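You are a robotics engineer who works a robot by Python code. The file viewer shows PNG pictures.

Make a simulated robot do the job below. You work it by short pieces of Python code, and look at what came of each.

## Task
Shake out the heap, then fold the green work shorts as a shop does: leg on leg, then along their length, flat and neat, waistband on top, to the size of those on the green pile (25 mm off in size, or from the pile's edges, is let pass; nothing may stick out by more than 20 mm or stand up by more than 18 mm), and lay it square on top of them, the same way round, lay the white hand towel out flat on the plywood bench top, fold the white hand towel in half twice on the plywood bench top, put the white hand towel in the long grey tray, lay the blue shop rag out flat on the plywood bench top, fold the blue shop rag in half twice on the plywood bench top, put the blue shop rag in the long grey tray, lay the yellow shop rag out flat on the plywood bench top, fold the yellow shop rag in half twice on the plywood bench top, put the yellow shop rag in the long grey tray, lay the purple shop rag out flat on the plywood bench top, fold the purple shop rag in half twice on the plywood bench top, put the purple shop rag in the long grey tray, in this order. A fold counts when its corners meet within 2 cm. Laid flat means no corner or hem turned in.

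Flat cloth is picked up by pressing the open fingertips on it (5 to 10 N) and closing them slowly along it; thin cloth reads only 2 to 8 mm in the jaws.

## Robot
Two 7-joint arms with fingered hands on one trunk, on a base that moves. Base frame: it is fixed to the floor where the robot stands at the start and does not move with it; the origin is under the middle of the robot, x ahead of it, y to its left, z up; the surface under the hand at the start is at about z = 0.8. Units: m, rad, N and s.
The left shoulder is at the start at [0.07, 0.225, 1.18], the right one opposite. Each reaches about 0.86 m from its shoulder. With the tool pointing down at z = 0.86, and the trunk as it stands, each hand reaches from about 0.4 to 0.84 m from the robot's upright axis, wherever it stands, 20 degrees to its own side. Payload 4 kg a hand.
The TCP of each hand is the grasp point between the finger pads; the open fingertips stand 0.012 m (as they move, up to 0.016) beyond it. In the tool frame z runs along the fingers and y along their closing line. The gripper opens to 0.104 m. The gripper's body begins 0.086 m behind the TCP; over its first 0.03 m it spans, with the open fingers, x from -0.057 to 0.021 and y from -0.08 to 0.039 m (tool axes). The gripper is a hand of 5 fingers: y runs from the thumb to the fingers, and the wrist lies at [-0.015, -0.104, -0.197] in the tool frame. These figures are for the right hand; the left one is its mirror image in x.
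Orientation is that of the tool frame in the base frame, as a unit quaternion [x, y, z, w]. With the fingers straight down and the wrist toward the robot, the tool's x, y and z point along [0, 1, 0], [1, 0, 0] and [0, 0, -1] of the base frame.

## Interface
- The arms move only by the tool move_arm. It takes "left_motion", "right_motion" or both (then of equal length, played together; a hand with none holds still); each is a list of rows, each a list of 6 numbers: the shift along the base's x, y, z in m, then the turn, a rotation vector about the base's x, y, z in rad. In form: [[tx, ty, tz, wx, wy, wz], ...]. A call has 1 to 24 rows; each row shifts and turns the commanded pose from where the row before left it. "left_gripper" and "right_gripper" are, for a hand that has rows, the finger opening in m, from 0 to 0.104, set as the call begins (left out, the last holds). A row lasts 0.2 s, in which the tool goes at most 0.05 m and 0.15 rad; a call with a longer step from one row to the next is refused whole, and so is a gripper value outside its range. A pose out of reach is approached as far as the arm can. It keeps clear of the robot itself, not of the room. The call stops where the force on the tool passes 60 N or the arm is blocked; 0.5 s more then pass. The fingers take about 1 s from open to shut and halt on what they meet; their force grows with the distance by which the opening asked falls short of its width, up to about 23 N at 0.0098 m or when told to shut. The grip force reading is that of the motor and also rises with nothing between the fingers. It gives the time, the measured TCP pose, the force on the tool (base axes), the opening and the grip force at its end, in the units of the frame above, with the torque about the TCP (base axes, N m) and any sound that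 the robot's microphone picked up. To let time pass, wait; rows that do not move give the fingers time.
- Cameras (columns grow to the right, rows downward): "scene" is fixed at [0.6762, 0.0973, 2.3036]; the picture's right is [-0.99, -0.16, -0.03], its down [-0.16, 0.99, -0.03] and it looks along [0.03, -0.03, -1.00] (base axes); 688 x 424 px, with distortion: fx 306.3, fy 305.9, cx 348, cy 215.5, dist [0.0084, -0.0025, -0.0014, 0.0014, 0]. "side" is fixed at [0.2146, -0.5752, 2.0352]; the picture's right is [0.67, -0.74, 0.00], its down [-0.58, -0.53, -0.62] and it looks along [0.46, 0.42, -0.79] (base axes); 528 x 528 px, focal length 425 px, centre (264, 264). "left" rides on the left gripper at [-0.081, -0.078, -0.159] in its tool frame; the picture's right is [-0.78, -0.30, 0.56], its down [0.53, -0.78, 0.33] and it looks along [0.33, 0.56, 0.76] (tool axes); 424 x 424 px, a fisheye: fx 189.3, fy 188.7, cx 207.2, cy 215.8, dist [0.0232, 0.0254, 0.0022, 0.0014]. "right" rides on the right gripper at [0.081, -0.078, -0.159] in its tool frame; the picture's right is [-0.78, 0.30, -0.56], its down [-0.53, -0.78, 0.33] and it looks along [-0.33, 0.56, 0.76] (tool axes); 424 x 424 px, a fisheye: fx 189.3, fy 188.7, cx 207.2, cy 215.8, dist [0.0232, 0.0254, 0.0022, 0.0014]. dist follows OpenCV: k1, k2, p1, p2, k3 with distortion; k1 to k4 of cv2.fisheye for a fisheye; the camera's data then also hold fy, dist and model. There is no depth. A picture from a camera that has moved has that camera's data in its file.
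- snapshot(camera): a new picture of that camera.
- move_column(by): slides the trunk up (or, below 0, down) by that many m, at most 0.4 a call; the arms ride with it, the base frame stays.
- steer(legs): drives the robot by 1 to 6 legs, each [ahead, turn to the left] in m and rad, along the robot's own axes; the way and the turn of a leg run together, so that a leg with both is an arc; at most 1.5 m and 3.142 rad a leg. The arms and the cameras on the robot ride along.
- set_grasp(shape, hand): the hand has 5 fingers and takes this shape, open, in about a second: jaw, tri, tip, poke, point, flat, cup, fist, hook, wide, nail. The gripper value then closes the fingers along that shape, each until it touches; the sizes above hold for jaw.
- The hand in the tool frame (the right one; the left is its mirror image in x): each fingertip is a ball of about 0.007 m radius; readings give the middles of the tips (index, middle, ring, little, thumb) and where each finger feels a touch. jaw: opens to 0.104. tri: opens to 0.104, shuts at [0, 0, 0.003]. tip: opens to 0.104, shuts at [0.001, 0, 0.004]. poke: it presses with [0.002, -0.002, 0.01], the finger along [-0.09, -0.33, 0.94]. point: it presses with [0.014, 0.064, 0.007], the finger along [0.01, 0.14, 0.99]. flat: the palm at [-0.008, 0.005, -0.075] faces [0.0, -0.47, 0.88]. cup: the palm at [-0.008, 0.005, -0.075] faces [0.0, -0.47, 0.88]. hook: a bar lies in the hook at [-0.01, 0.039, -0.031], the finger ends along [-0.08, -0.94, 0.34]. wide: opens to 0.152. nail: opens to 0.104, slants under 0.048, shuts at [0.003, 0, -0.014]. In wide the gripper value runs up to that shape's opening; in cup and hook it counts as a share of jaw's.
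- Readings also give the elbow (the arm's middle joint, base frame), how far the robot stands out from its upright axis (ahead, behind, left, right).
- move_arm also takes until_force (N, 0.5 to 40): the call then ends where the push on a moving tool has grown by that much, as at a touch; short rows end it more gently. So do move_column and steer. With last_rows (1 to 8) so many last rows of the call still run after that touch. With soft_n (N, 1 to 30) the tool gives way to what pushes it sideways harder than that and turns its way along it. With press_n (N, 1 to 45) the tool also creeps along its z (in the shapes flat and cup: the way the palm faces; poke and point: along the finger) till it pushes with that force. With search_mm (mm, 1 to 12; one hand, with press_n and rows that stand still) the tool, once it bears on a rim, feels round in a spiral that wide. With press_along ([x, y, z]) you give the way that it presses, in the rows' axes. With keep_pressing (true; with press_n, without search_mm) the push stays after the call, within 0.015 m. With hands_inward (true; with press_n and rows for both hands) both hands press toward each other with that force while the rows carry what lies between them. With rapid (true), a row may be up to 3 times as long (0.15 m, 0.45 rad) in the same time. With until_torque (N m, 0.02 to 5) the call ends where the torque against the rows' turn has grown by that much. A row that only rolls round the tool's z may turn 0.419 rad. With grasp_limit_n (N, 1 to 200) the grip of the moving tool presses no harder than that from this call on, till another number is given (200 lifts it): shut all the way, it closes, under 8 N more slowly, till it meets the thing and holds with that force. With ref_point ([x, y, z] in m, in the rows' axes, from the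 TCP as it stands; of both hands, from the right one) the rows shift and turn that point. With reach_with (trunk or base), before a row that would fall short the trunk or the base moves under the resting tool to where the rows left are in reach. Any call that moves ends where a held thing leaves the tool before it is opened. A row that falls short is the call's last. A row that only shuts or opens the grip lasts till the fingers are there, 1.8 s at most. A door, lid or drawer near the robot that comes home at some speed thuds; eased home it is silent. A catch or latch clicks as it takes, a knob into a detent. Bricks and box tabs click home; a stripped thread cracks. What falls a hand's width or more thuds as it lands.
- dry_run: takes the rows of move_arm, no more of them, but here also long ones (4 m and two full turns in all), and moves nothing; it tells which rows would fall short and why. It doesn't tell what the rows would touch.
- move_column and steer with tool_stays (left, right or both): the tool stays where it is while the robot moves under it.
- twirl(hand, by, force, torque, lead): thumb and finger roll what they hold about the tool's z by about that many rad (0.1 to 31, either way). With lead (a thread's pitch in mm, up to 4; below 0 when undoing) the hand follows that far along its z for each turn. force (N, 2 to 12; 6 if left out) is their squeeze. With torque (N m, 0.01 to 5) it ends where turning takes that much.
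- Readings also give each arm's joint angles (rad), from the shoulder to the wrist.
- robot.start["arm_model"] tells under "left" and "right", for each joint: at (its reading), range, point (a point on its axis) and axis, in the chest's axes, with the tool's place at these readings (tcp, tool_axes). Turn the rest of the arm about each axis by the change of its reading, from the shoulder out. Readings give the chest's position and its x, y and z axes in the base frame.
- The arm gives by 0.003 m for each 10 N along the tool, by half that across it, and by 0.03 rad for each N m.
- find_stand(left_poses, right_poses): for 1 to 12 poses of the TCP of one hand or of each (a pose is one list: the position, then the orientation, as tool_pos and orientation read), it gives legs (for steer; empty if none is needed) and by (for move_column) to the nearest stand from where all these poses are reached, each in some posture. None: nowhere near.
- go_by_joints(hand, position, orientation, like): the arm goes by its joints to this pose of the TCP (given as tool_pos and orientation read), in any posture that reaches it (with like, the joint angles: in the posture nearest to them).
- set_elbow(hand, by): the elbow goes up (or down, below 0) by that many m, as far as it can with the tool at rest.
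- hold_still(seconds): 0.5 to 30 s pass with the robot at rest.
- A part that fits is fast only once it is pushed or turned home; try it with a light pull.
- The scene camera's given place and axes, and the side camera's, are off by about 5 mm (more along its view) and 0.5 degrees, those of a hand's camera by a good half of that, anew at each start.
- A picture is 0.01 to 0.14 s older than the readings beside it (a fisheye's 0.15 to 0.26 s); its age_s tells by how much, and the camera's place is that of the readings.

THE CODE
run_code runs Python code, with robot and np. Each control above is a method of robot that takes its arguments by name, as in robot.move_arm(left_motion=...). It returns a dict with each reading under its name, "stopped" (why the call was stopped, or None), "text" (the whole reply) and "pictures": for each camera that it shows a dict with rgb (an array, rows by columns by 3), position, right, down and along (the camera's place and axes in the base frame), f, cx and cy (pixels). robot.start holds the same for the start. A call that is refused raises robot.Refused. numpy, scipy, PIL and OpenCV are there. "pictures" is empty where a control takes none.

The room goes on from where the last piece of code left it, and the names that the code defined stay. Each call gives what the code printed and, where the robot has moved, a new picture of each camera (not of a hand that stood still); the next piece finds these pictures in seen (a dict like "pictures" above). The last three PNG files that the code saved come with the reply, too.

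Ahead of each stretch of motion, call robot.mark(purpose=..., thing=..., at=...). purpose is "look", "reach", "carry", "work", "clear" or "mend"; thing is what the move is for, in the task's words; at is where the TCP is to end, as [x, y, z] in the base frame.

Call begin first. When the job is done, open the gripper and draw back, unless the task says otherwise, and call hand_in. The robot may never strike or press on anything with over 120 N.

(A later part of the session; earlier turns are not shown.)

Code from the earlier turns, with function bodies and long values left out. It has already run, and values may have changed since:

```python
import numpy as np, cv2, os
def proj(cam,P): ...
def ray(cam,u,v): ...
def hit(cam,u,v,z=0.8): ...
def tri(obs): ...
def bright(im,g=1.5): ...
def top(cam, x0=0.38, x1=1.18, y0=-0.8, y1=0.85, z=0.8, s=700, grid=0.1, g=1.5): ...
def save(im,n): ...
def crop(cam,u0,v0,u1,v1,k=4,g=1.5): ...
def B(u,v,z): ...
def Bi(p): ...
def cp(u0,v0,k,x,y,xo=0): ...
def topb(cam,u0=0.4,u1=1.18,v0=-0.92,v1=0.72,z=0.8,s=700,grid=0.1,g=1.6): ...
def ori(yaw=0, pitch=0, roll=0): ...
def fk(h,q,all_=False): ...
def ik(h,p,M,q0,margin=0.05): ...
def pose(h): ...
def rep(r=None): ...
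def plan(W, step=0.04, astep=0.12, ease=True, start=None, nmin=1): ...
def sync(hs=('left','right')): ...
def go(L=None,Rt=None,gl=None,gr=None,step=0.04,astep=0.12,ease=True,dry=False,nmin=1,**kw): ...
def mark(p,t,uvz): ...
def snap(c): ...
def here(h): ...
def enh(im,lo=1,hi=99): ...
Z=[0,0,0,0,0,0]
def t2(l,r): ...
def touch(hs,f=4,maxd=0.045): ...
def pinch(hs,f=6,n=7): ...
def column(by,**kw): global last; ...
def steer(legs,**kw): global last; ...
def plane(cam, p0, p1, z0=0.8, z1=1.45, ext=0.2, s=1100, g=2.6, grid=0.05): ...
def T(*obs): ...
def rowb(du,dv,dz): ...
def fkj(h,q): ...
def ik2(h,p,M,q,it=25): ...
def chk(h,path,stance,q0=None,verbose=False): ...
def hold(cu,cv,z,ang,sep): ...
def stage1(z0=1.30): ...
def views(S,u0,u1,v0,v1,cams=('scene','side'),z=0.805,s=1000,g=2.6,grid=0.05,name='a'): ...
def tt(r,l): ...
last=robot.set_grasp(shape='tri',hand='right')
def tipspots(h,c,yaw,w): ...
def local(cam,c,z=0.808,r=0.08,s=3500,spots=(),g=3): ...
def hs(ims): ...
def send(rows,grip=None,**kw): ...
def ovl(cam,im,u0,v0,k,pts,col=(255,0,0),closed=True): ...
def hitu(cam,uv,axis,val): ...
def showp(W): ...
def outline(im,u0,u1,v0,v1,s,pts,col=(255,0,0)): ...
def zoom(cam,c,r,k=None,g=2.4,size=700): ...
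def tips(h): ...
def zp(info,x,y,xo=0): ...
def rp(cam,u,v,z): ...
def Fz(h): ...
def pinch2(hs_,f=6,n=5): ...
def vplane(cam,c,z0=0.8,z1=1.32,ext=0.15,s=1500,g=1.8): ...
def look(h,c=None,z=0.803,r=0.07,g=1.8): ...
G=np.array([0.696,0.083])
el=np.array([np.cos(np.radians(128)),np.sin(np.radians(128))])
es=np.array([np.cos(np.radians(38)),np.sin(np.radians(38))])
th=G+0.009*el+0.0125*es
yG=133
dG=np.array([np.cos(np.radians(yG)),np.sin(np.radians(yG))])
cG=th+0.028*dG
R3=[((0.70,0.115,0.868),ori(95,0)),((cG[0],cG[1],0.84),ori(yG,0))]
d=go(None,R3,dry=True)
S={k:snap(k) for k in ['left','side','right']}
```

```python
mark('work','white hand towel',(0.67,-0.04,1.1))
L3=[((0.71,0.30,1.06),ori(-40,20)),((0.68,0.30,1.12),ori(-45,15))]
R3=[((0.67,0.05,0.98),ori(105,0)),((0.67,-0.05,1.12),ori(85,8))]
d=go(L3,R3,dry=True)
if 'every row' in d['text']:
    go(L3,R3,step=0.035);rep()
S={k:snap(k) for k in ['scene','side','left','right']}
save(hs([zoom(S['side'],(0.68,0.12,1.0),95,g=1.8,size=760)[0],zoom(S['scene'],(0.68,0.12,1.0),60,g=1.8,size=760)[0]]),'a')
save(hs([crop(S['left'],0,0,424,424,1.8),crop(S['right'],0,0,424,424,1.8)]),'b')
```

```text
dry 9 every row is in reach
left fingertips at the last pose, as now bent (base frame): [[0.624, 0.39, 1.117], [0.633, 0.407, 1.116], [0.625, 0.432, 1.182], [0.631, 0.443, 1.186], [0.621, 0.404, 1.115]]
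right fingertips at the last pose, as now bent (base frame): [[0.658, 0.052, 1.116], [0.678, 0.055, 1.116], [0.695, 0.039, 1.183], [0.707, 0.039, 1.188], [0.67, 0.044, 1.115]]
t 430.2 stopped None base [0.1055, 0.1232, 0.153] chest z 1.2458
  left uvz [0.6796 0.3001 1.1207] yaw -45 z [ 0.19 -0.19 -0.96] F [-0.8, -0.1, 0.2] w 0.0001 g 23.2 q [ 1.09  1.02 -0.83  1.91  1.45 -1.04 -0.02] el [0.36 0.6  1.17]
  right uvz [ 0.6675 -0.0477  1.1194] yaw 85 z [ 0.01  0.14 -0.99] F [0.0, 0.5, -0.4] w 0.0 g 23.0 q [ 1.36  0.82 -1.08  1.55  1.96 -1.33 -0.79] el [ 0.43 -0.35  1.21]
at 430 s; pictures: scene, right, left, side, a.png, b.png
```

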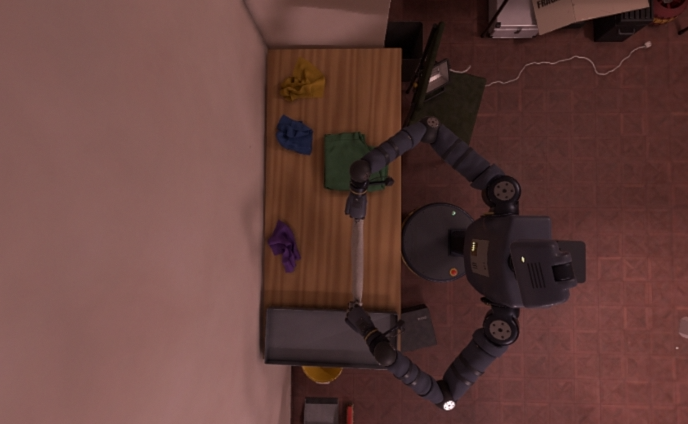

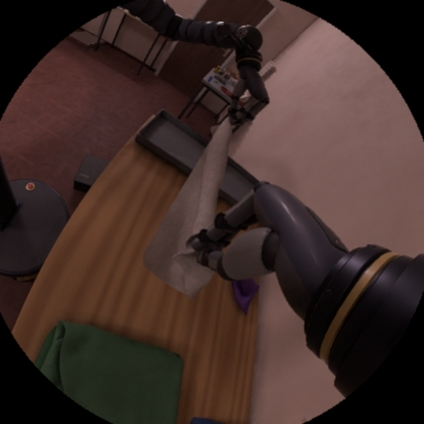

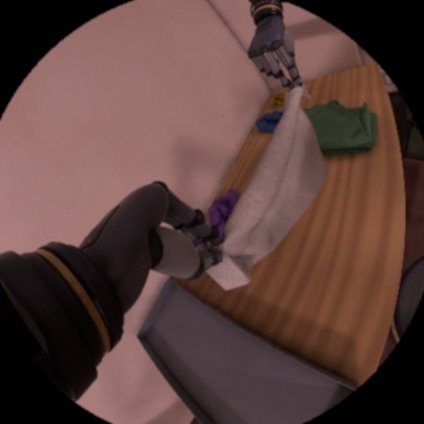

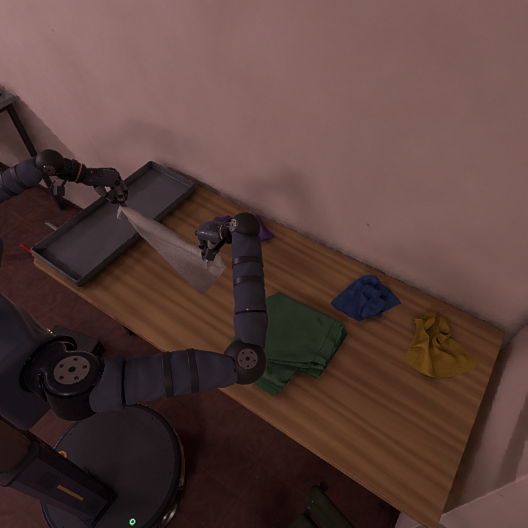

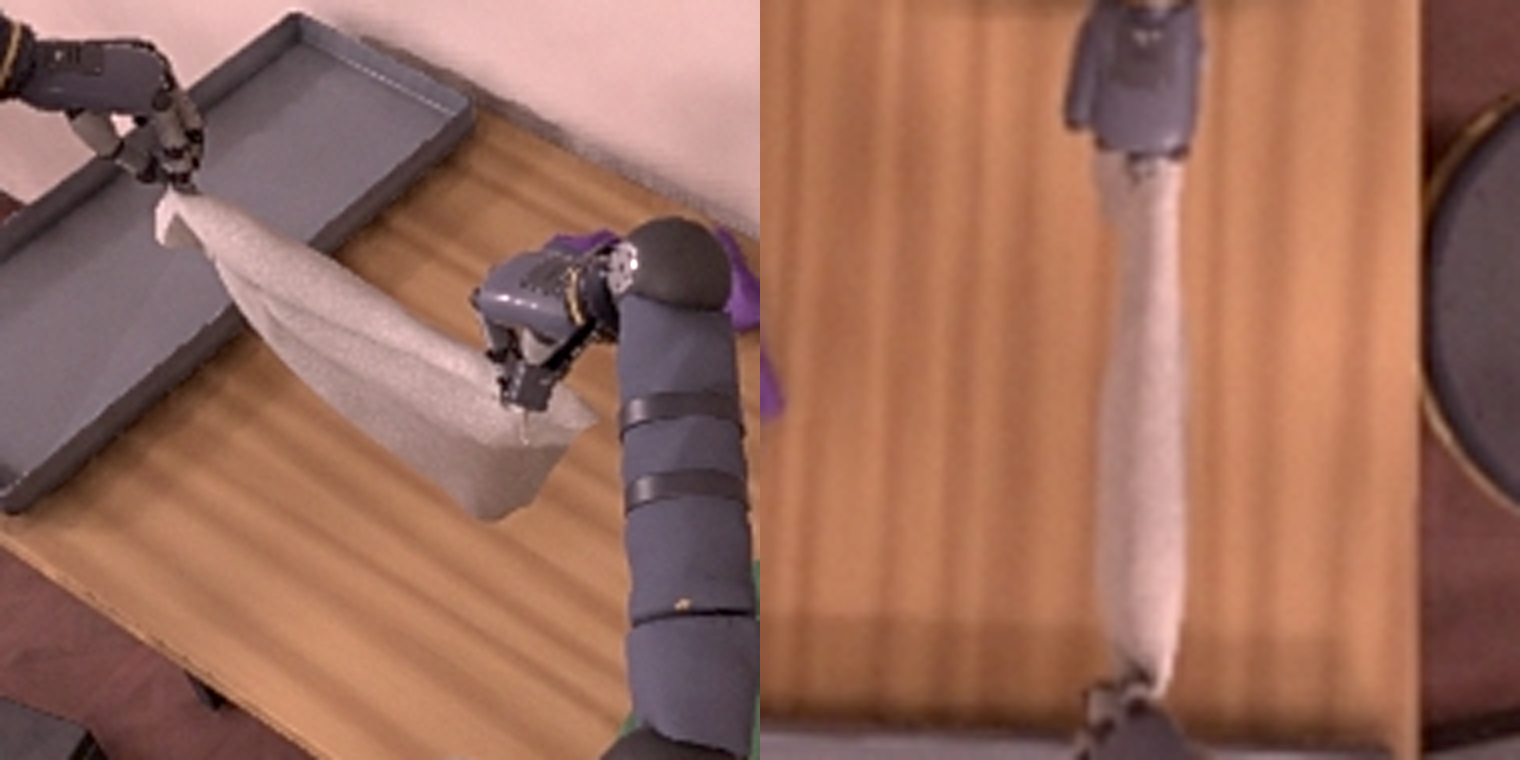

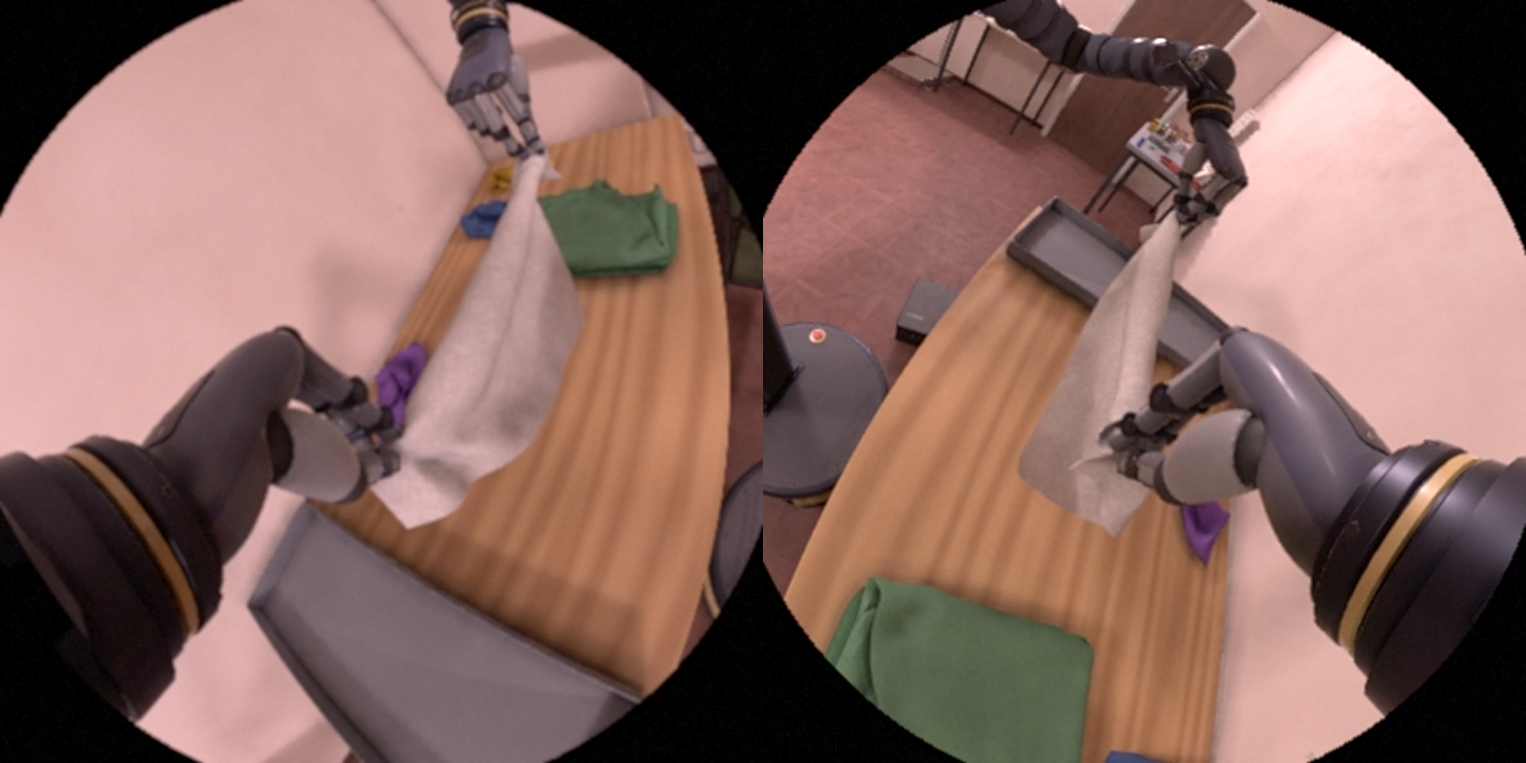

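```python
a,ia=zoom(S['left'],(0.68,0.10,1.03),90,g=1.9,size=850);b,ib=zoom(S['right'],(0.68,0.08,1.02),90,g=1.9,size=850);c_,ic=zoom(S['side'],(0.68,0.10,1.03),62,g=1.9,size=850)
save(hs([a,b]),'a');save(c_,'b')
```

```text
at 430 s; pictures: a.png, b.png
```

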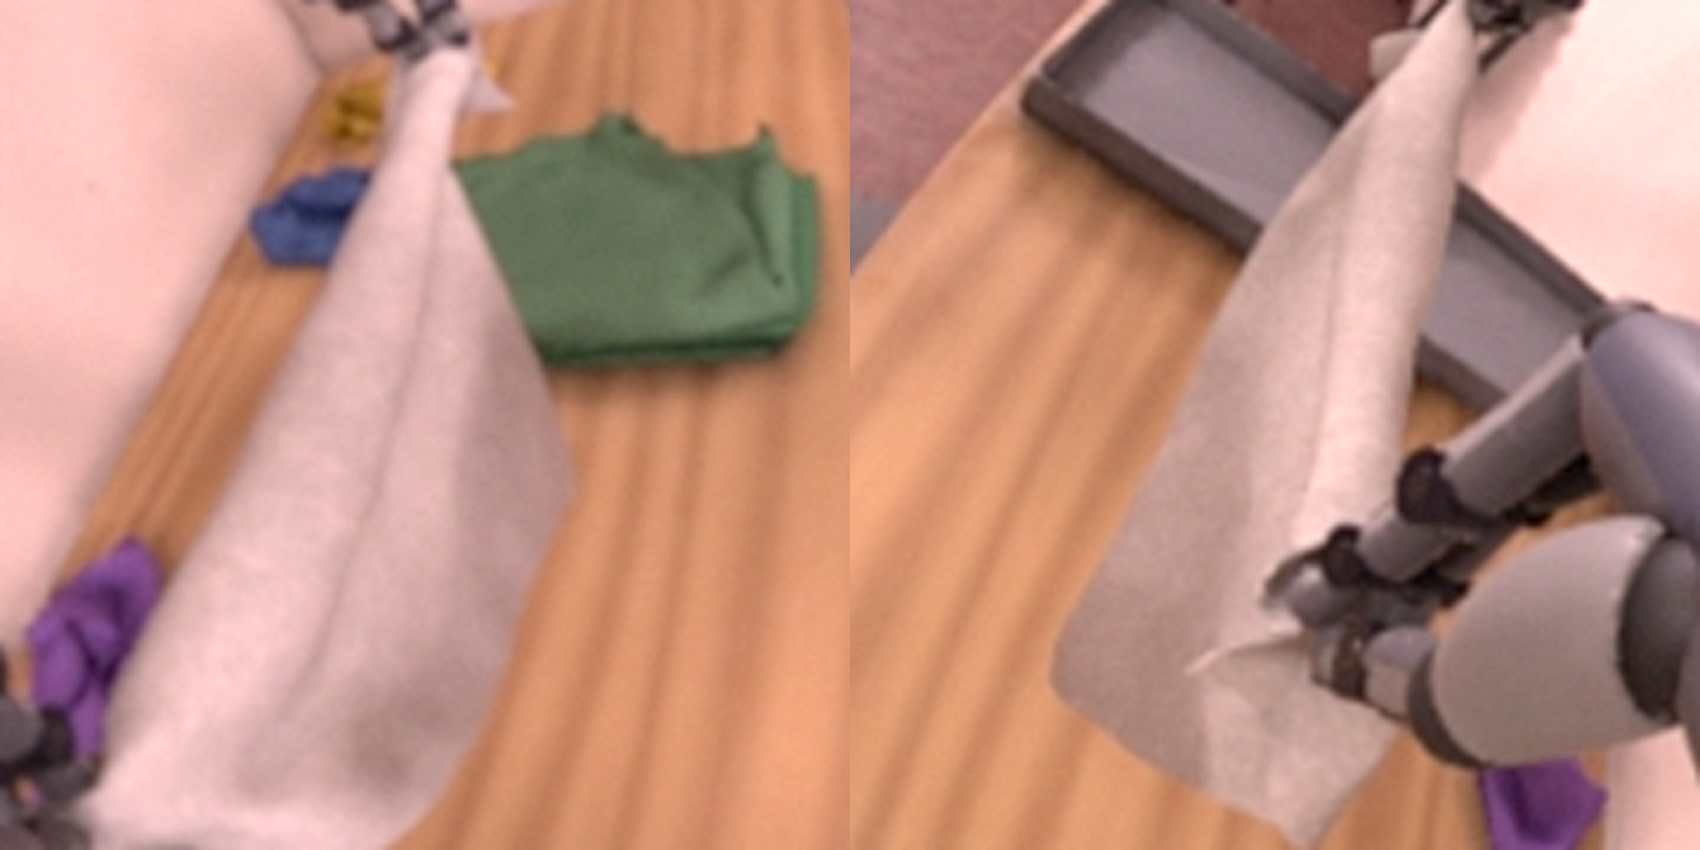

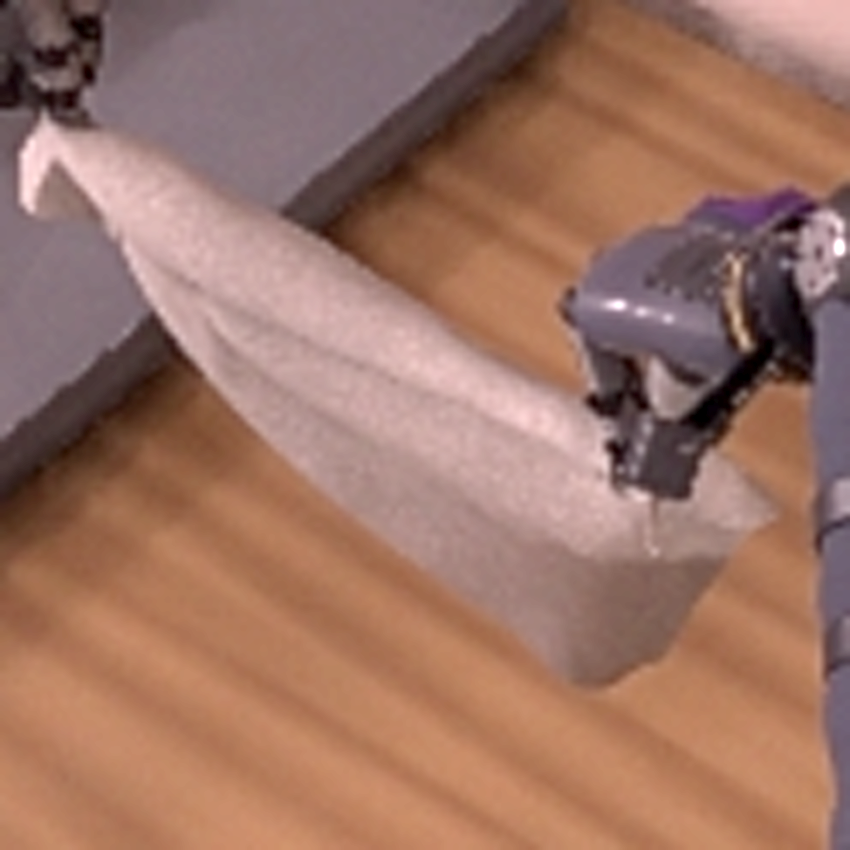

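```python
rep()
print('low',T((S['left'],*zp(ia,575,490)),(S['right'],*zp(ib,1055,680,850)),(S['side'],*zp(ic,600,688))))
print('2nd',T((S['right'],*zp(ib,1305,846,850)),(S['side'],*zp(ic,778,515))))
print('tail',T((S['left'],*zp(ia,515,105)),(S['right'],*zp(ib,1190,668,850)),(S['side'],*zp(ic,655,555))))
S2={k:snap(k) for k in ['scene','side','left','right']}
save(plane(S2['side'],B(0.68,0.30,0),B(0.668,-0.048,0),0.85,1.18,0.1,2200,g=1.9),'a')
save(hs([crop(S2['right'],130,190,260,320,6,g=2.0),crop(S2['left'],240,60,370,190,6,g=2.0)]),'b')
```

```text
t 430.2 stopped None base [0.1055, 0.1232, 0.153] chest z 1.2458
  left uvz [0.6796 0.3001 1.1207] yaw -45 z [ 0.19 -0.19 -0.96] F [-0.8, -0.1, 0.2] w 0.0001 g 23.2 q [ 1.09  1.02 -0.83  1.91  1.45 -1.04 -0.02] el [0.36 0.6  1.17]
  right uvz [ 0.6675 -0.0477  1.1194] yaw 85 z [ 0.01  0.14 -0.99] F [0.0, 0.5, -0.4] w 0.0 g 23.0 q [ 1.36  0.82 -1.08  1.55  1.96 -1.33 -0.79] el [ 0.43 -0.35  1.21]
low (array([0.6678, 0.0086, 0.8925]), array([0.0029, 0.0112, 0.0108]))
2nd (array([ 0.7025, -0.0818,  1.0651]), array([0.0026, 0.0026]))
tail (array([ 0.6542, -0.0531,  1.0725]), array([0.0003, 0.0023, 0.0024]))
at 433 s; pictures: a.png, b.png
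```

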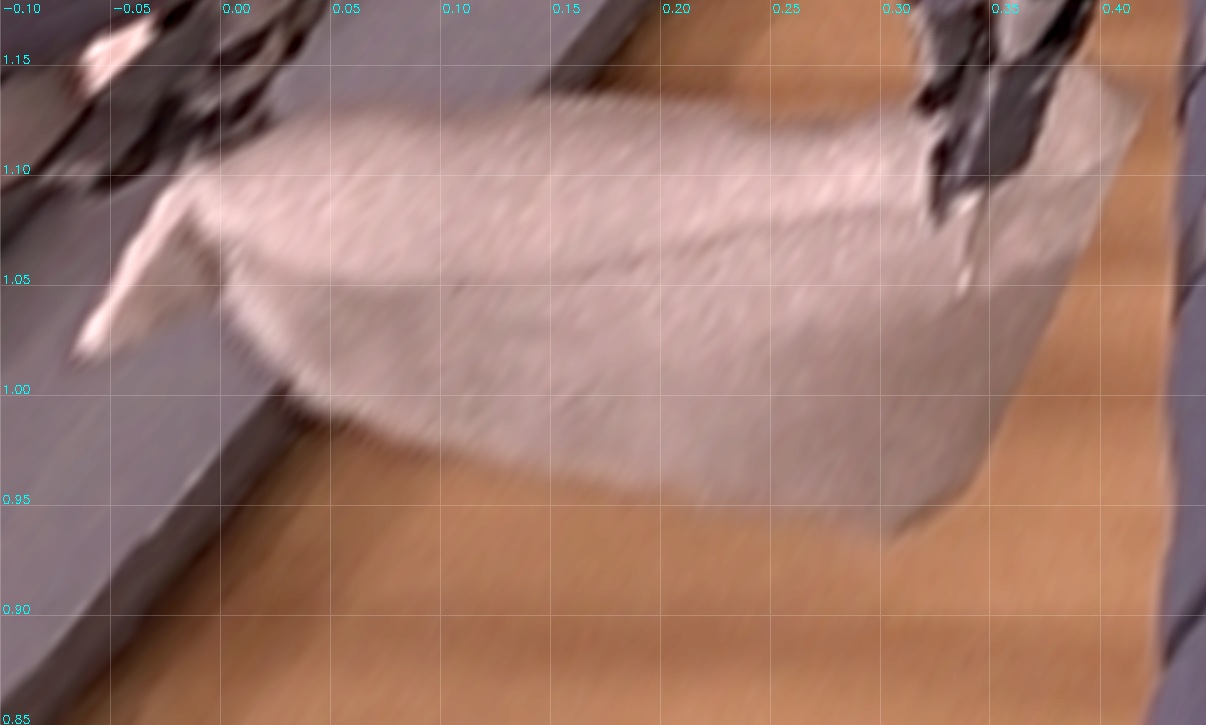

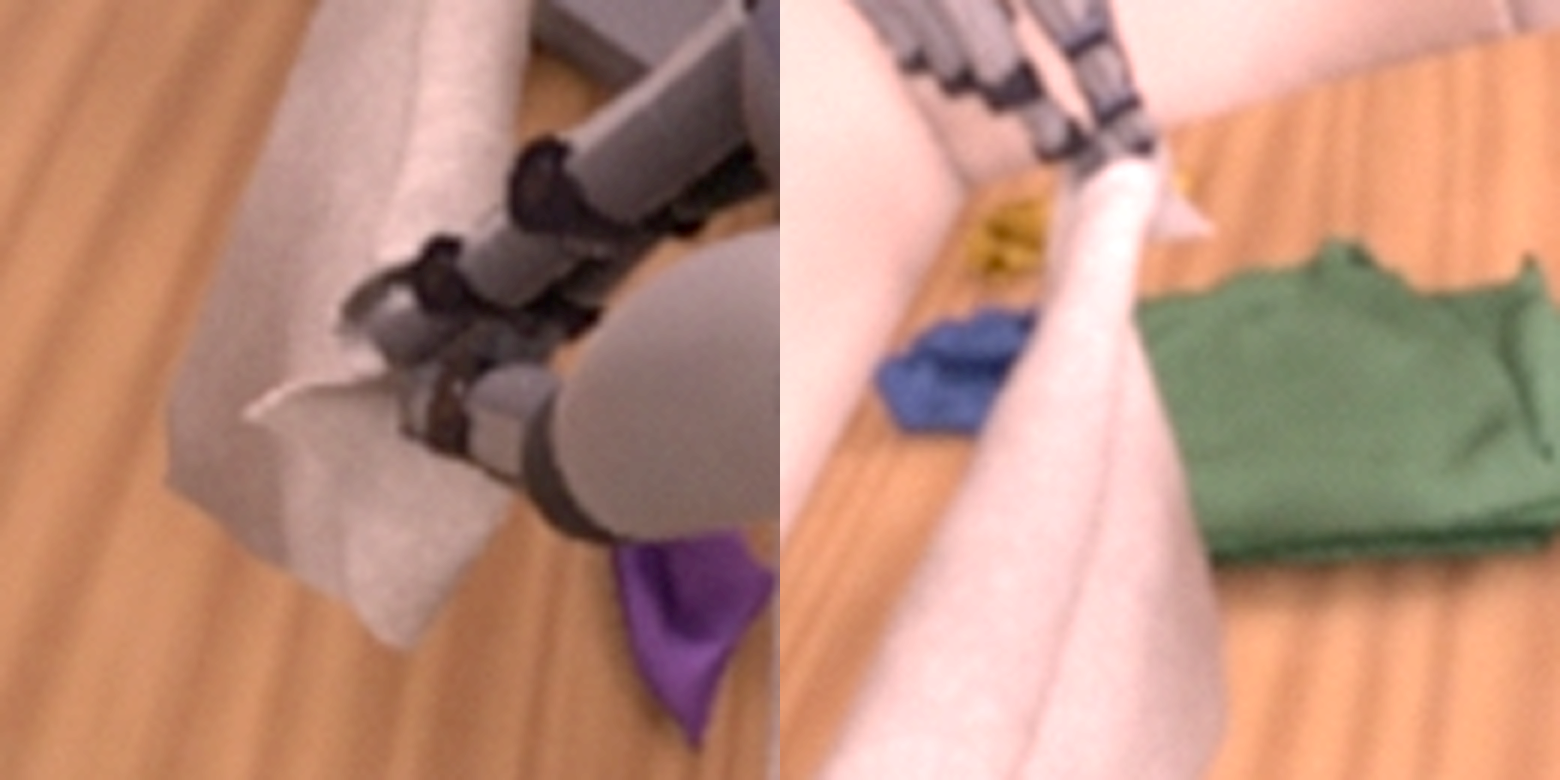

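```python
un,uf=0.515,0.75
Lp=[((0.76,0.03,0.813),ori(-25,0)),((uf,0.30,1.2),ori(-50,10)),((uf,-0.045,0.825),ori(-45,-15)),((uf,-0.045,0.813),ori(-50,0)),((uf,0.125,0.98),ori(-65,20)),((uf,0.30,0.825),ori(-80,42)),((uf,0.30,0.813),ori(-20,0)),((un,0.30,0.83),ori(-15,40))]
Rp=[((0.56,-0.02,0.86),ori(80,10)),((un,0.30,1.2),ori(70,5)),((un,-0.045,0.825),ori(80,38)),((un,-0.045,0.813),ori(55,0)),((un,0.125,0.98),ori(70,-15)),((un,0.30,0.825),ori(85,-35)),((uf,0.145,0.813),ori(20,0)),((un,0.145,0.83),ori(15,40))]
for st in [(0.123,0.106,0,1.246),(0.123,0.106,0,1.17),(0.16,0.106,0,1.17),(0.16,0.106,0,1.21),(0.123,0.106,-12,1.2),(0.15,0.106,-12,1.2),(0.123,0.106,-20,1.22)]:
    print(st);print(' L',chk('left',Lp,st));print(' R',chk('right',Rp,st))
L3=[((0.75,0.325,1.07),ori(-45,15)),((0.73,0.325,1.0),ori(-45,15)),((0.63,0.325,0.93),ori(-45,18)),((0.56,0.325,0.875),ori(-45,20))]
R3=[((0.745,-0.02,1.07),ori(80,8)),((0.725,-0.02,1.0),ori(80,8)),((0.63,-0.02,0.93),ori(80,8)),((0.56,-0.02,0.875),ori(80,8))]
d=go(L3,R3,dry=True)
if 'every row' in d['text']:
    mark('work','white hand towel',(0.56,-0.02,0.875))
    go(L3,R3,step=0.03);rep()
S={k:snap(k) for k in ['scene','side','left','right']}
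save(np.hstack([topb(S[k],0.46,0.92,-0.14,0.40,z=0.803,s=1100,g=1.8,grid=0.05) for k in ['scene','side','left']]),'a')
```

```text
(0.123, 0.106, 0, 1.246)
 L e0.000/0.000 x0.59 m0.41 | e0.000/0.000 x0.50 m0.66 | e0.015/0.015 x0.64 m0.04 | e0.000/0.000 x0.62 m0.21 | e0.000/0.000 x0.52 m0.96 | e0.027/0.027 x0.64 m0.24 | e0.000/0.000 x0.52 m1.06 | e0.000/0.000 x0.36 m0.43
 R e0.000/0.000 x0.42 m0.66 | e0.000/0.000 x0.44 m0.41 | e0.000/0.000 x0.47 m0.42 | e0.000/0.000 x0.36 m0.45 | e0.000/0.000 x0.38 m0.50 | e0.008/0.008 x0.58 m0.04 | e0.000/0.000 x0.56 m0.54 | e0.000/0.000 x0.41 m0.62
(0.123, 0.106, 0, 1.17)
 L e0.000/0.000 x0.56 m0.47 | e0.000/0.000 x0.53 m0.53 | e0.002/0.002 x0.64 m0.04 | e0.000/0.000 x0.60 m0.32 | e0.000/0.000 x0.50 m0.98 | e0.000/0.000 x0.62 m0.54 | e0.000/0.000 x0.49 m0.99 | e0.000/0.000 x0.29 m0.18
 R e0.000/0.000 x0.38 m0.53 | e0.000/0.000 x0.47 m0.40 | e0.000/0.000 x0.41 m0.37 | e0.000/0.000 x0.32 m0.28 | e0.000/0.000 x0.37 m0.47 | e0.003/0.003 x0.57 m0.04 | e0.000/0.000 x0.54 m0.61 | e0.000/0.000 x0.35 m0.39
(0.16, 0.106, 0, 1.17)
 L e0.000/0.000 x0.53 m0.53 | e0.000/0.000 x0.50 m0.53 | e0.000/0.000 x0.61 m0.19 | e0.000/0.000 x0.57 m0.39 | e0.000/0.000 x0.47 m0.88 | e0.000/0.000 x0.59 m0.59 | e0.000/0.000 x0.46 m0.83 | e0.000/0.000 x0.27 m0.13
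 R e0.000/0.000 x0.35 m0.40 | e0.000/0.000 x0.45 m0.39 | e0.000/0.000 x0.39 m0.26 | e0.000/0.000 x0.29 m0.17 | e0.000/0.000 x0.34 m0.37 | e0.000/0.000 x0.55 m0.04 | e0.000/0.000 x0.50 m0.66 | e0.000/0.000 x0.33 m0.34
(0.16, 0.106, 0, 1.21)
 L e0.000/0.000 x0.54 m0.51 | e0.000/0.000 x0.48 m0.60 | e0.000/0.000 x0.62 m0.15 | e0.000/0.000 x0.58 m0.36 | e0.000/0.000 x0.47 m0.91 | e0.000/0.000 x0.61 m0.60 | e0.000/0.000 x0.47 m0.90 | e0.000/0.000 x0.31 m0.26
 R e0.000/0.000 x0.37 m0.47 | e0.000/0.000 x0.43 m0.39 | e0.000/0.000 x0.42 m0.30 | e0.000/0.000 x0.31 m0.26 | e0.000/0.000 x0.34 m0.37 | e0.001/0.001 x0.56 m0.04 | e0.000/0.000 x0.52 m0.63 | e0.000/0.000 x0.37 m0.46
(0.123, 0.106, -12, 1.2)
 L e0.000/0.000 x0.52 m0.76 | e0.000/0.000 x0.48 m0.58 | e0.000/0.000 x0.60 m0.46 | e0.000/0.000 x0.56 m0.63 | e0.000/0.000 x0.46 m0.85 | e0.000/0.000 x0.61 m0.53 | e0.000/0.000 x0.46 m0.85 | e0.000/0.000 x0.30 m0.23
 R e0.000/0.000 x0.44 m0.76 | e0.000/0.000 x0.50 m0.19 | e0.000/0.000 x0.47 m0.59 | e0.000/0.000 x0.37 m0.49 | e0.000/0.000 x0.42 m0.55 | e0.068/0.068 x0.55 m0.04 | e0.000/0.044 x0.59 m0.25 | e0.000/0.000 x0.39 m0.57
(0.15, 0.106, -12, 1.2)
 L e0.000/0.000 x0.50 m0.79 | e0.000/0.000 x0.46 m0.59 | e0.000/0.000 x0.58 m0.51 | e0.000/0.000 x0.54 m0.67 | e0.000/0.000 x0.44 m0.74 | e0.000/0.000 x0.59 m0.46 | e0.000/0.000 x0.44 m0.75 | e0.000/0.000 x0.30 m0.21
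 R e0.000/0.000 x0.41 m0.65 | e0.000/0.000 x0.48 m0.19 | e0.000/0.000 x0.45 m0.54 | e0.000/0.000 x0.35 m0.41 | e0.000/0.000 x0.40 m0.55 | e0.060/0.060 x0.54 m0.04 | e0.000/0.040 x0.57 m0.33 | e0.000/0.000 x0.38 m0.52
(0.123, 0.106, -20, 1.22)
 L e0.000/0.000 x0.50 m0.94 | e0.000/0.000 x0.45 m0.67 | e0.000/0.000 x0.57 m0.68 | e0.000/0.000 x0.54 m0.82 | e0.000/0.000 x0.44 m0.75 | e0.000/0.000 x0.60 m0.44 | e0.000/0.000 x0.45 m0.79 | e0.000/0.000 x0.32 m0.16
 R e0.000/0.000 x0.48 m0.88 | e0.000/0.000 x0.52 m0.05 | e0.000/0.000 x0.50 m0.65 | e0.000/0.000 x0.41 m0.65 | e0.000/0.000 x0.45 m0.40 | e0.113/0.113 x0.55 m0.04 | e0.007/0.086 x0.62 m0.04 | e0.000/0.000 x0.42 m0.57
dry 11 every row is in reach
left fingertips at the last pose, as now bent (base frame): [[0.502, 0.397, 0.872], [0.511, 0.413, 0.871], [0.499, 0.442, 0.935], [0.504, 0.453, 0.939], [0.499, 0.411, 0.869]]
right fingertips at the last pose, as now bent (base frame): [[0.547, 0.064, 0.872], [0.567, 0.066, 0.871], [0.583, 0.049, 0.94], [0.595, 0.047, 0.944], [0.558, 0.055, 0.871]]
t 436.5 stopped None base [0.1055, 0.1232, 0.153] chest z 1.2508
  left uvz [0.561  0.3257 0.8753] yaw -45 z [ 0.25 -0.24 -0.94] F [0.3, -0.2, -0.5] w 0.0001 g 23.0 q [ 0.27  1.25 -0.88  2.05  1.07 -0.23 -0.09] el [0.23 0.64 1.14]
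  right uvz [ 0.5609 -0.0191  0.8757] yaw 80 z [ 0.02  0.14 -0.99] F [0.3, -0.2, 0.2] w 0.0 g 22.9 q [ 0.84  0.96 -1.27  1.87  1.61 -0.75 -0.77] el [ 0.35 -0.38  1.12]
at 437 s; pictures: scene, right, left, side, a.png
```

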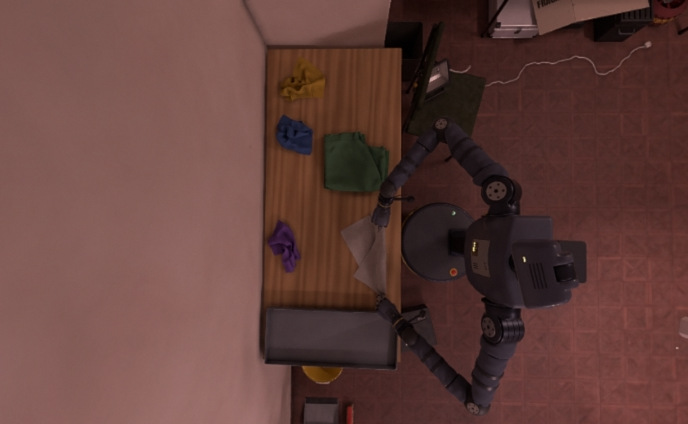

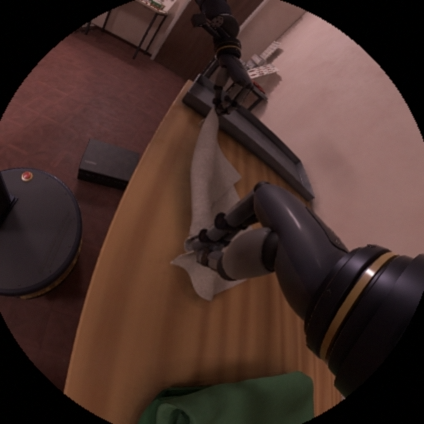

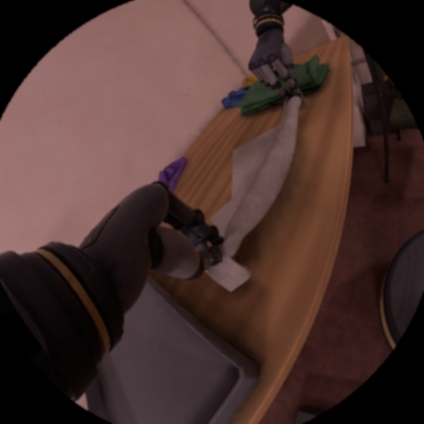

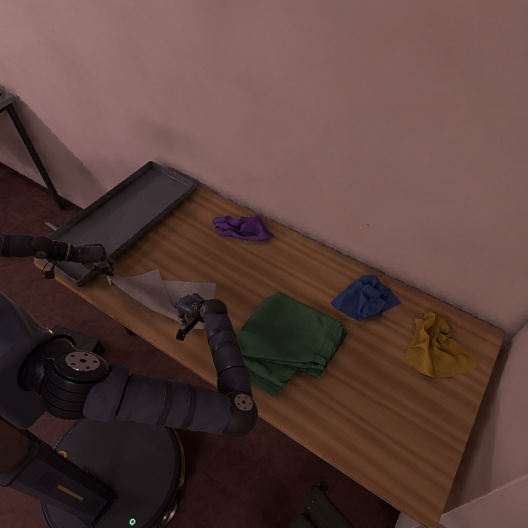

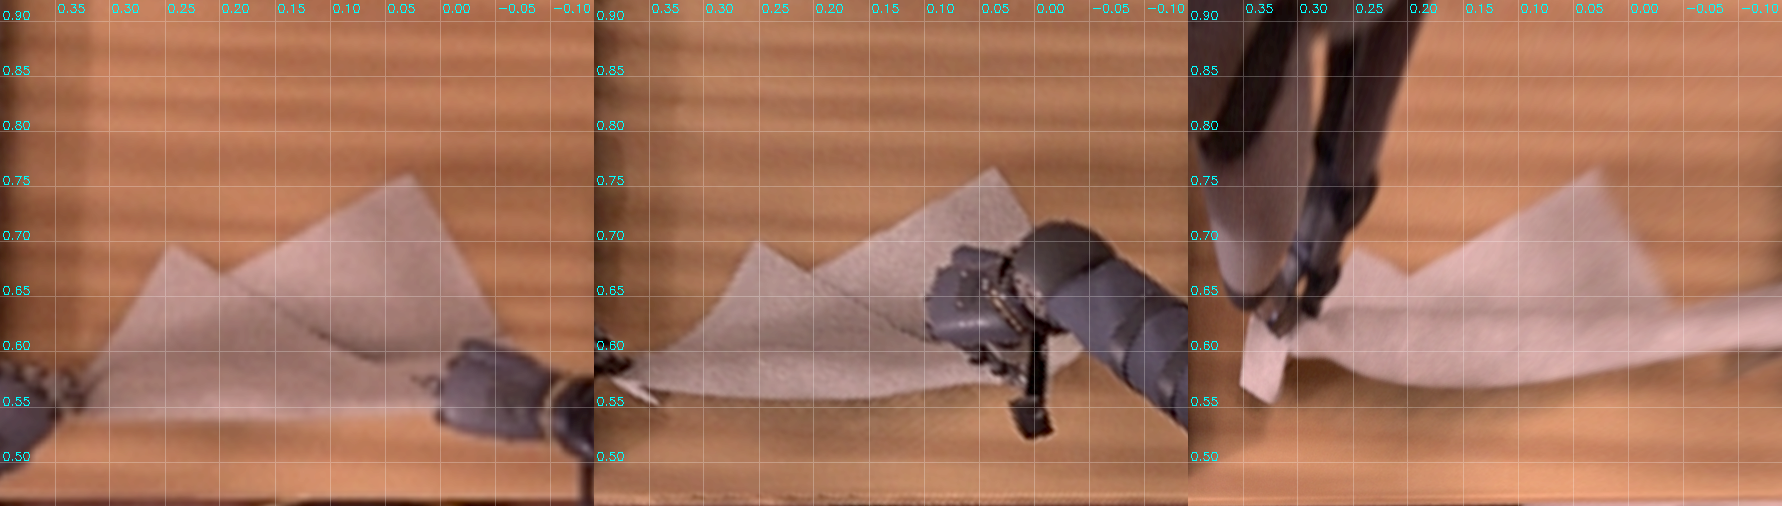

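```python
def dv(a): return np.array([np.cos(np.radians(a)),np.sin(np.radians(a))])
F=np.array([0.765,0.033]);yF=-18;w=0.038;cF=F+(0.014+w/2+0.007)*dv(164);print(cF)
mark('reach','white hand towel',(cF[0],cF[1],0.813))
send({'left':[rowb(0,0,-0.008)]*2},{'left':w})
L3=[((0.60,0.30,0.90),ori(-42,12)),((0.70,0.12,0.89),ori(-25,3)),((cF[0],cF[1],0.842),ori(yF,0))]
d=go(L3,dry=True)
if 'every row' in d['text']:
    go(L3);rep()
    save(look('left'),'a')
```

```text
[0.72654953 0.04402549]
dry 11 every row is in reach
left fingertips at the last pose, as now bent (base frame): [[0.737, 0.14, 0.838], [0.74, 0.158, 0.838], [0.71, 0.179, 0.897], [0.71, 0.19, 0.904], [0.686, 0.157, 0.839]]
t 440.3 stopped None base [0.1055, 0.1232, 0.153] chest z 1.2503
  left uvz [0.7265 0.0443 0.8441] yaw -18 z [ 0.  0. -1.] F [0.0, -0.6, -0.3] w 0.0394 g 0.1 q [ 0.78  0.04 -1.    1.24  0.28 -1.14  0.65] el [0.43 0.33 1.03]
  right uvz [ 0.5609 -0.0193  0.8759] yaw 80 z [ 0.02  0.13 -0.99] F [-0.1, -0.1, -1.2] w 0.0 g 23.6 q [ 0.84  0.96 -1.26  1.87  1.61 -0.75 -0.76] el [ 0.35 -0.38  1.12]
at 440 s; pictures: scene, left, side, a.png
```

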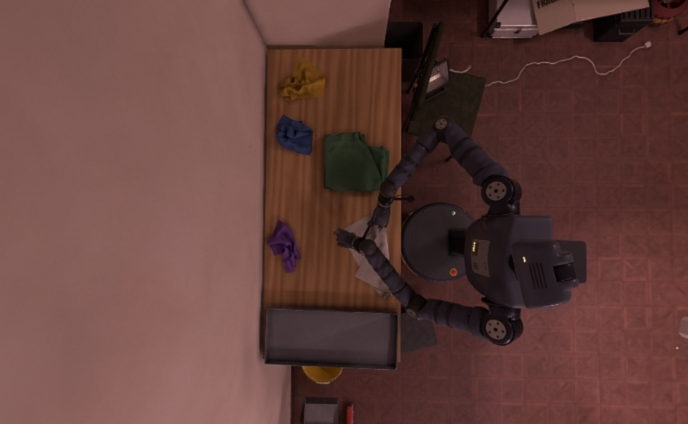

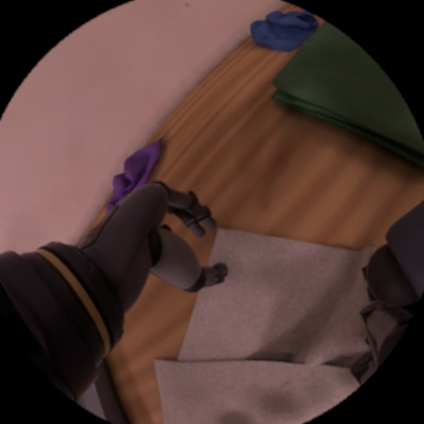

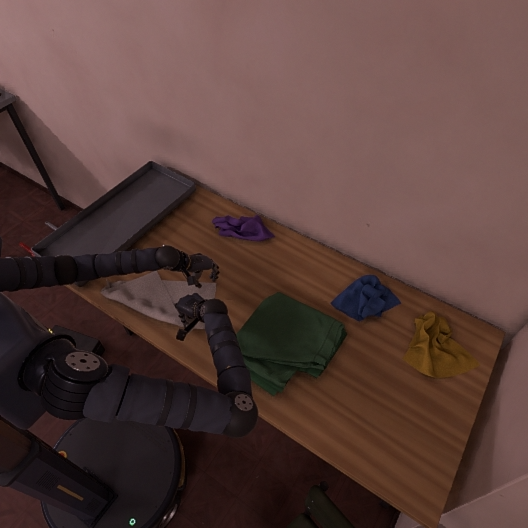

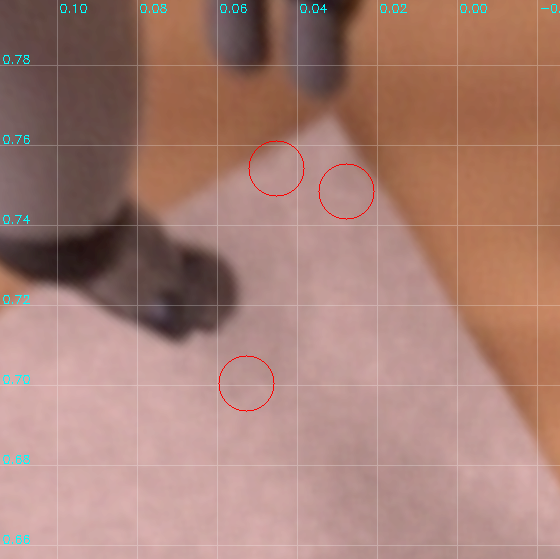

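```python
go([((0.7275,0.0435,0.8155),None)],step=0.015)
pinch2('left',f=7)
go([((0.735,0.05,0.87),ori(-25,0))],step=0.02);rep()
S={k:snap(k) for k in ['left','side']}
save(hs([zoom(S['side'],(0.7,0.1,0.83),60,g=1.8,size=630)[0],crop(S['left'],100,140,310,350,3,g=1.8)]),'a')
```

```text
press {'left': 0.8123} {'left': 2.39} {'left': 7.7} tq {'left': 0.074} {'left': [0.8091, 0.8089, 0.8102]}
 shut {'left': (0.8129, 0.0104, 0.0, [-0.69, 0.36, 7.33], 7.8)}
t 444.9 stopped None base [0.1055, 0.1232, 0.153] chest z 1.2508
  left uvz [0.7341 0.0493 0.8649] yaw -25 z [ 0.  0. -1.] F [-0.6, -0.2, -0.3] w 0.0 g 22.9 q [ 0.82  0.07 -0.98  1.26  0.4  -1.13  0.49] el [0.44 0.34 1.03]
  right uvz [ 0.5608 -0.0205  0.8755] yaw 80 z [ 0.02  0.14 -0.99] F [-0.6, -0.3, 0.0] w 0.0 g 22.5 q [ 0.84  0.96 -1.26  1.87  1.61 -0.75 -0.76] el [ 0.35 -0.38  1.12]
at 445 s; pictures: scene, left, side, a.png
```

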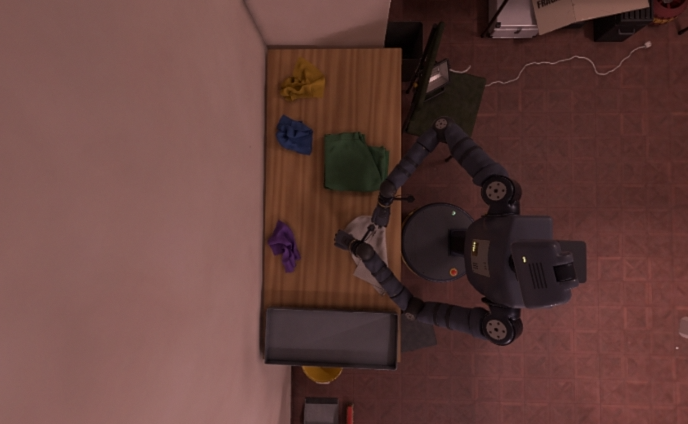

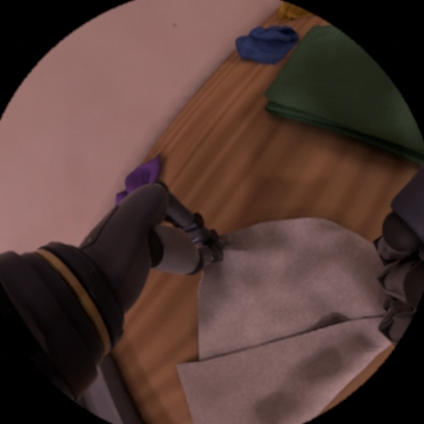

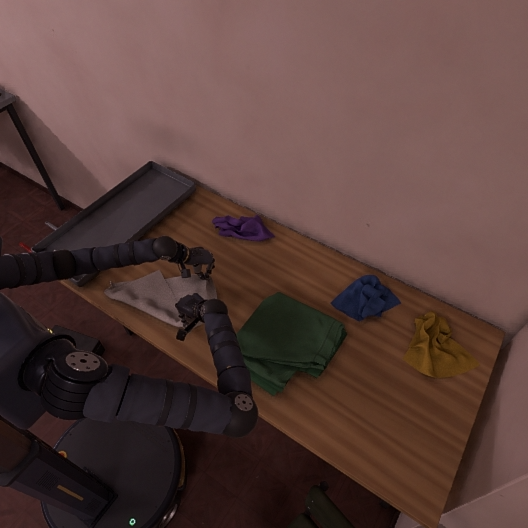

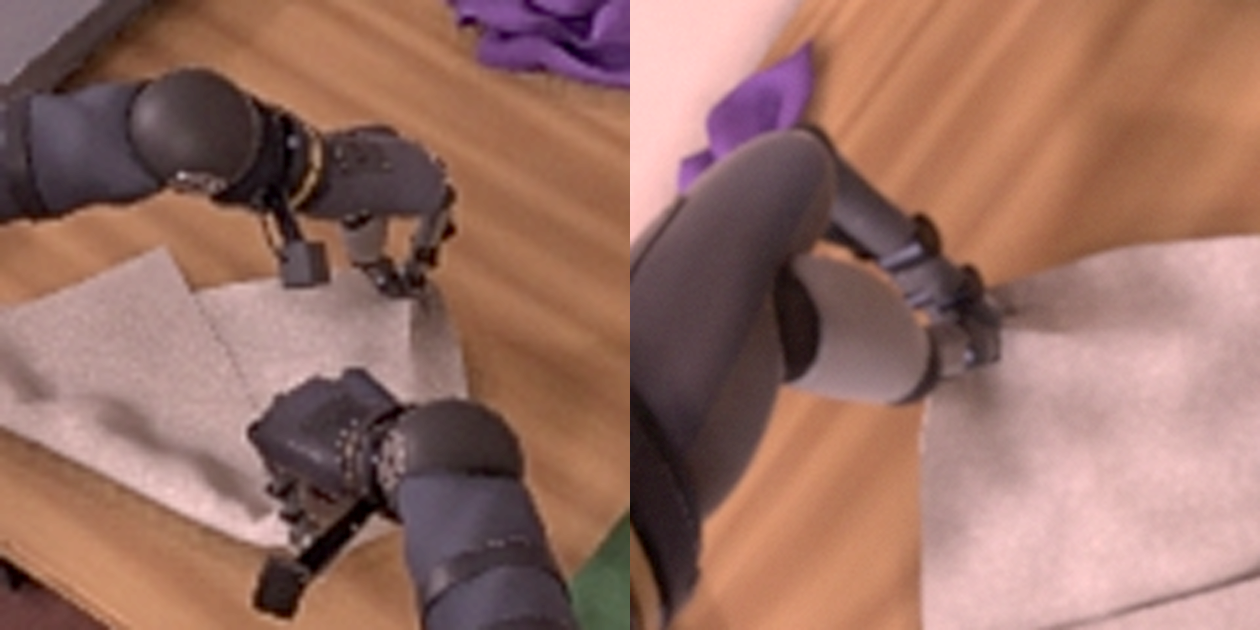

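```python
def pinch2(hs_,f=7,n=7):
    if isinstance(hs_,str): hs_=[hs_]
    for i in range(3):
        send({h:[Z]*(4 if i==0 else 3) for h in hs_},press_n=f)
        mf={h:(last.get(h+'_mean force') or last[h+'_contact_force'])[2] for h in hs_}
        zz={h:round(float(Bi(last[h+'_tool_pos'])[2]),4) for h in hs_}
        print(' press',zz,mf,{h:Fz(h) for h in hs_},'tq',{h:round(float(pose(h)[1].inv().apply(last[h+'_ft_torque'])[0]),3) for h in hs_},{h:tips(h)[[0,1,4],2].round(4).tolist() for h in hs_})
        if all(max(mf[h],Fz(h))>0.55*f for h in hs_): break
    send({h:[Z]*n for h in hs_},{h:0.0 for h in hs_},press_n=f)
    print(' shut',{h:(round(float(Bi(last[h+'_tool_pos'])[2]),4),last[h+'_width'],last[h+'_finger_force'],last.get(h+'_mean force'),Fz(h)) for h in hs_})
mark('work','white hand towel',(0.755,0.25,1.24))
L3=[((0.75,0.08,1.0),ori(-45,5)),((0.755,0.17,1.16),ori(-50,8)),((0.755,0.25,1.24),ori(-50,8))]
R3=[((0.545,0.05,1.0),ori(75,8)),((0.54,0.17,1.16),ori(72,8)),((0.54,0.25,1.24),ori(70,8))]
d=go(L3,R3,dry=True)
if 'every row' in d['text']:
    go(L3,R3,step=0.04);rep()
S={k:snap(k) for k in ['scene','side','left','right']}
save(hs([zoom(S['side'],(0.65,0.25,1.05),95,g=1.8,size=760)[0],plane(S['side'],B(0.755,0.25,0),B(0.54,0.25,0),0.78,1.3,0.12,1462,g=1.9)]),'a')
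save(hs([crop(S['left'],0,0,424,424,1.8),crop(S['right'],0,0,424,424,1.8)]),'b')
```

```text
dry 13 every row is in reach
left fingertips at the last pose, as now bent (base frame): [[0.703, 0.357, 1.237], [0.718, 0.364, 1.234], [0.715, 0.39, 1.299], [0.722, 0.399, 1.304], [0.703, 0.366, 1.235]]
right fingertips at the last pose, as now bent (base frame): [[0.487, 0.331, 1.237], [0.507, 0.329, 1.236], [0.519, 0.309, 1.305], [0.531, 0.305, 1.308], [0.496, 0.32, 1.236]]
t 448.3 stopped None base [0.1055, 0.1232, 0.153] chest z 1.2496
  left uvz [0.7544 0.2517 1.2399] yaw -50 z [ 0.09 -0.1  -0.99] F [-0.2, -1.5, 0.1] w 0.0 g 23.0 q [ 1.37  0.47 -0.58  1.37  1.27 -1.61 -0.2 ] el [0.49 0.47 1.21]
  right uvz [0.5416 0.2497 1.24  ] yaw 70 z [ 0.05  0.13 -0.99] F [0.0, -0.6, -0.3] w 0.0 g 23.2 q [ 1.64  0.17 -1.1   1.78  1.43 -1.3   0.42] el [ 0.52 -0.16  1.28]
at 449 s; pictures: scene, right, left, side, a.png, b.png
```

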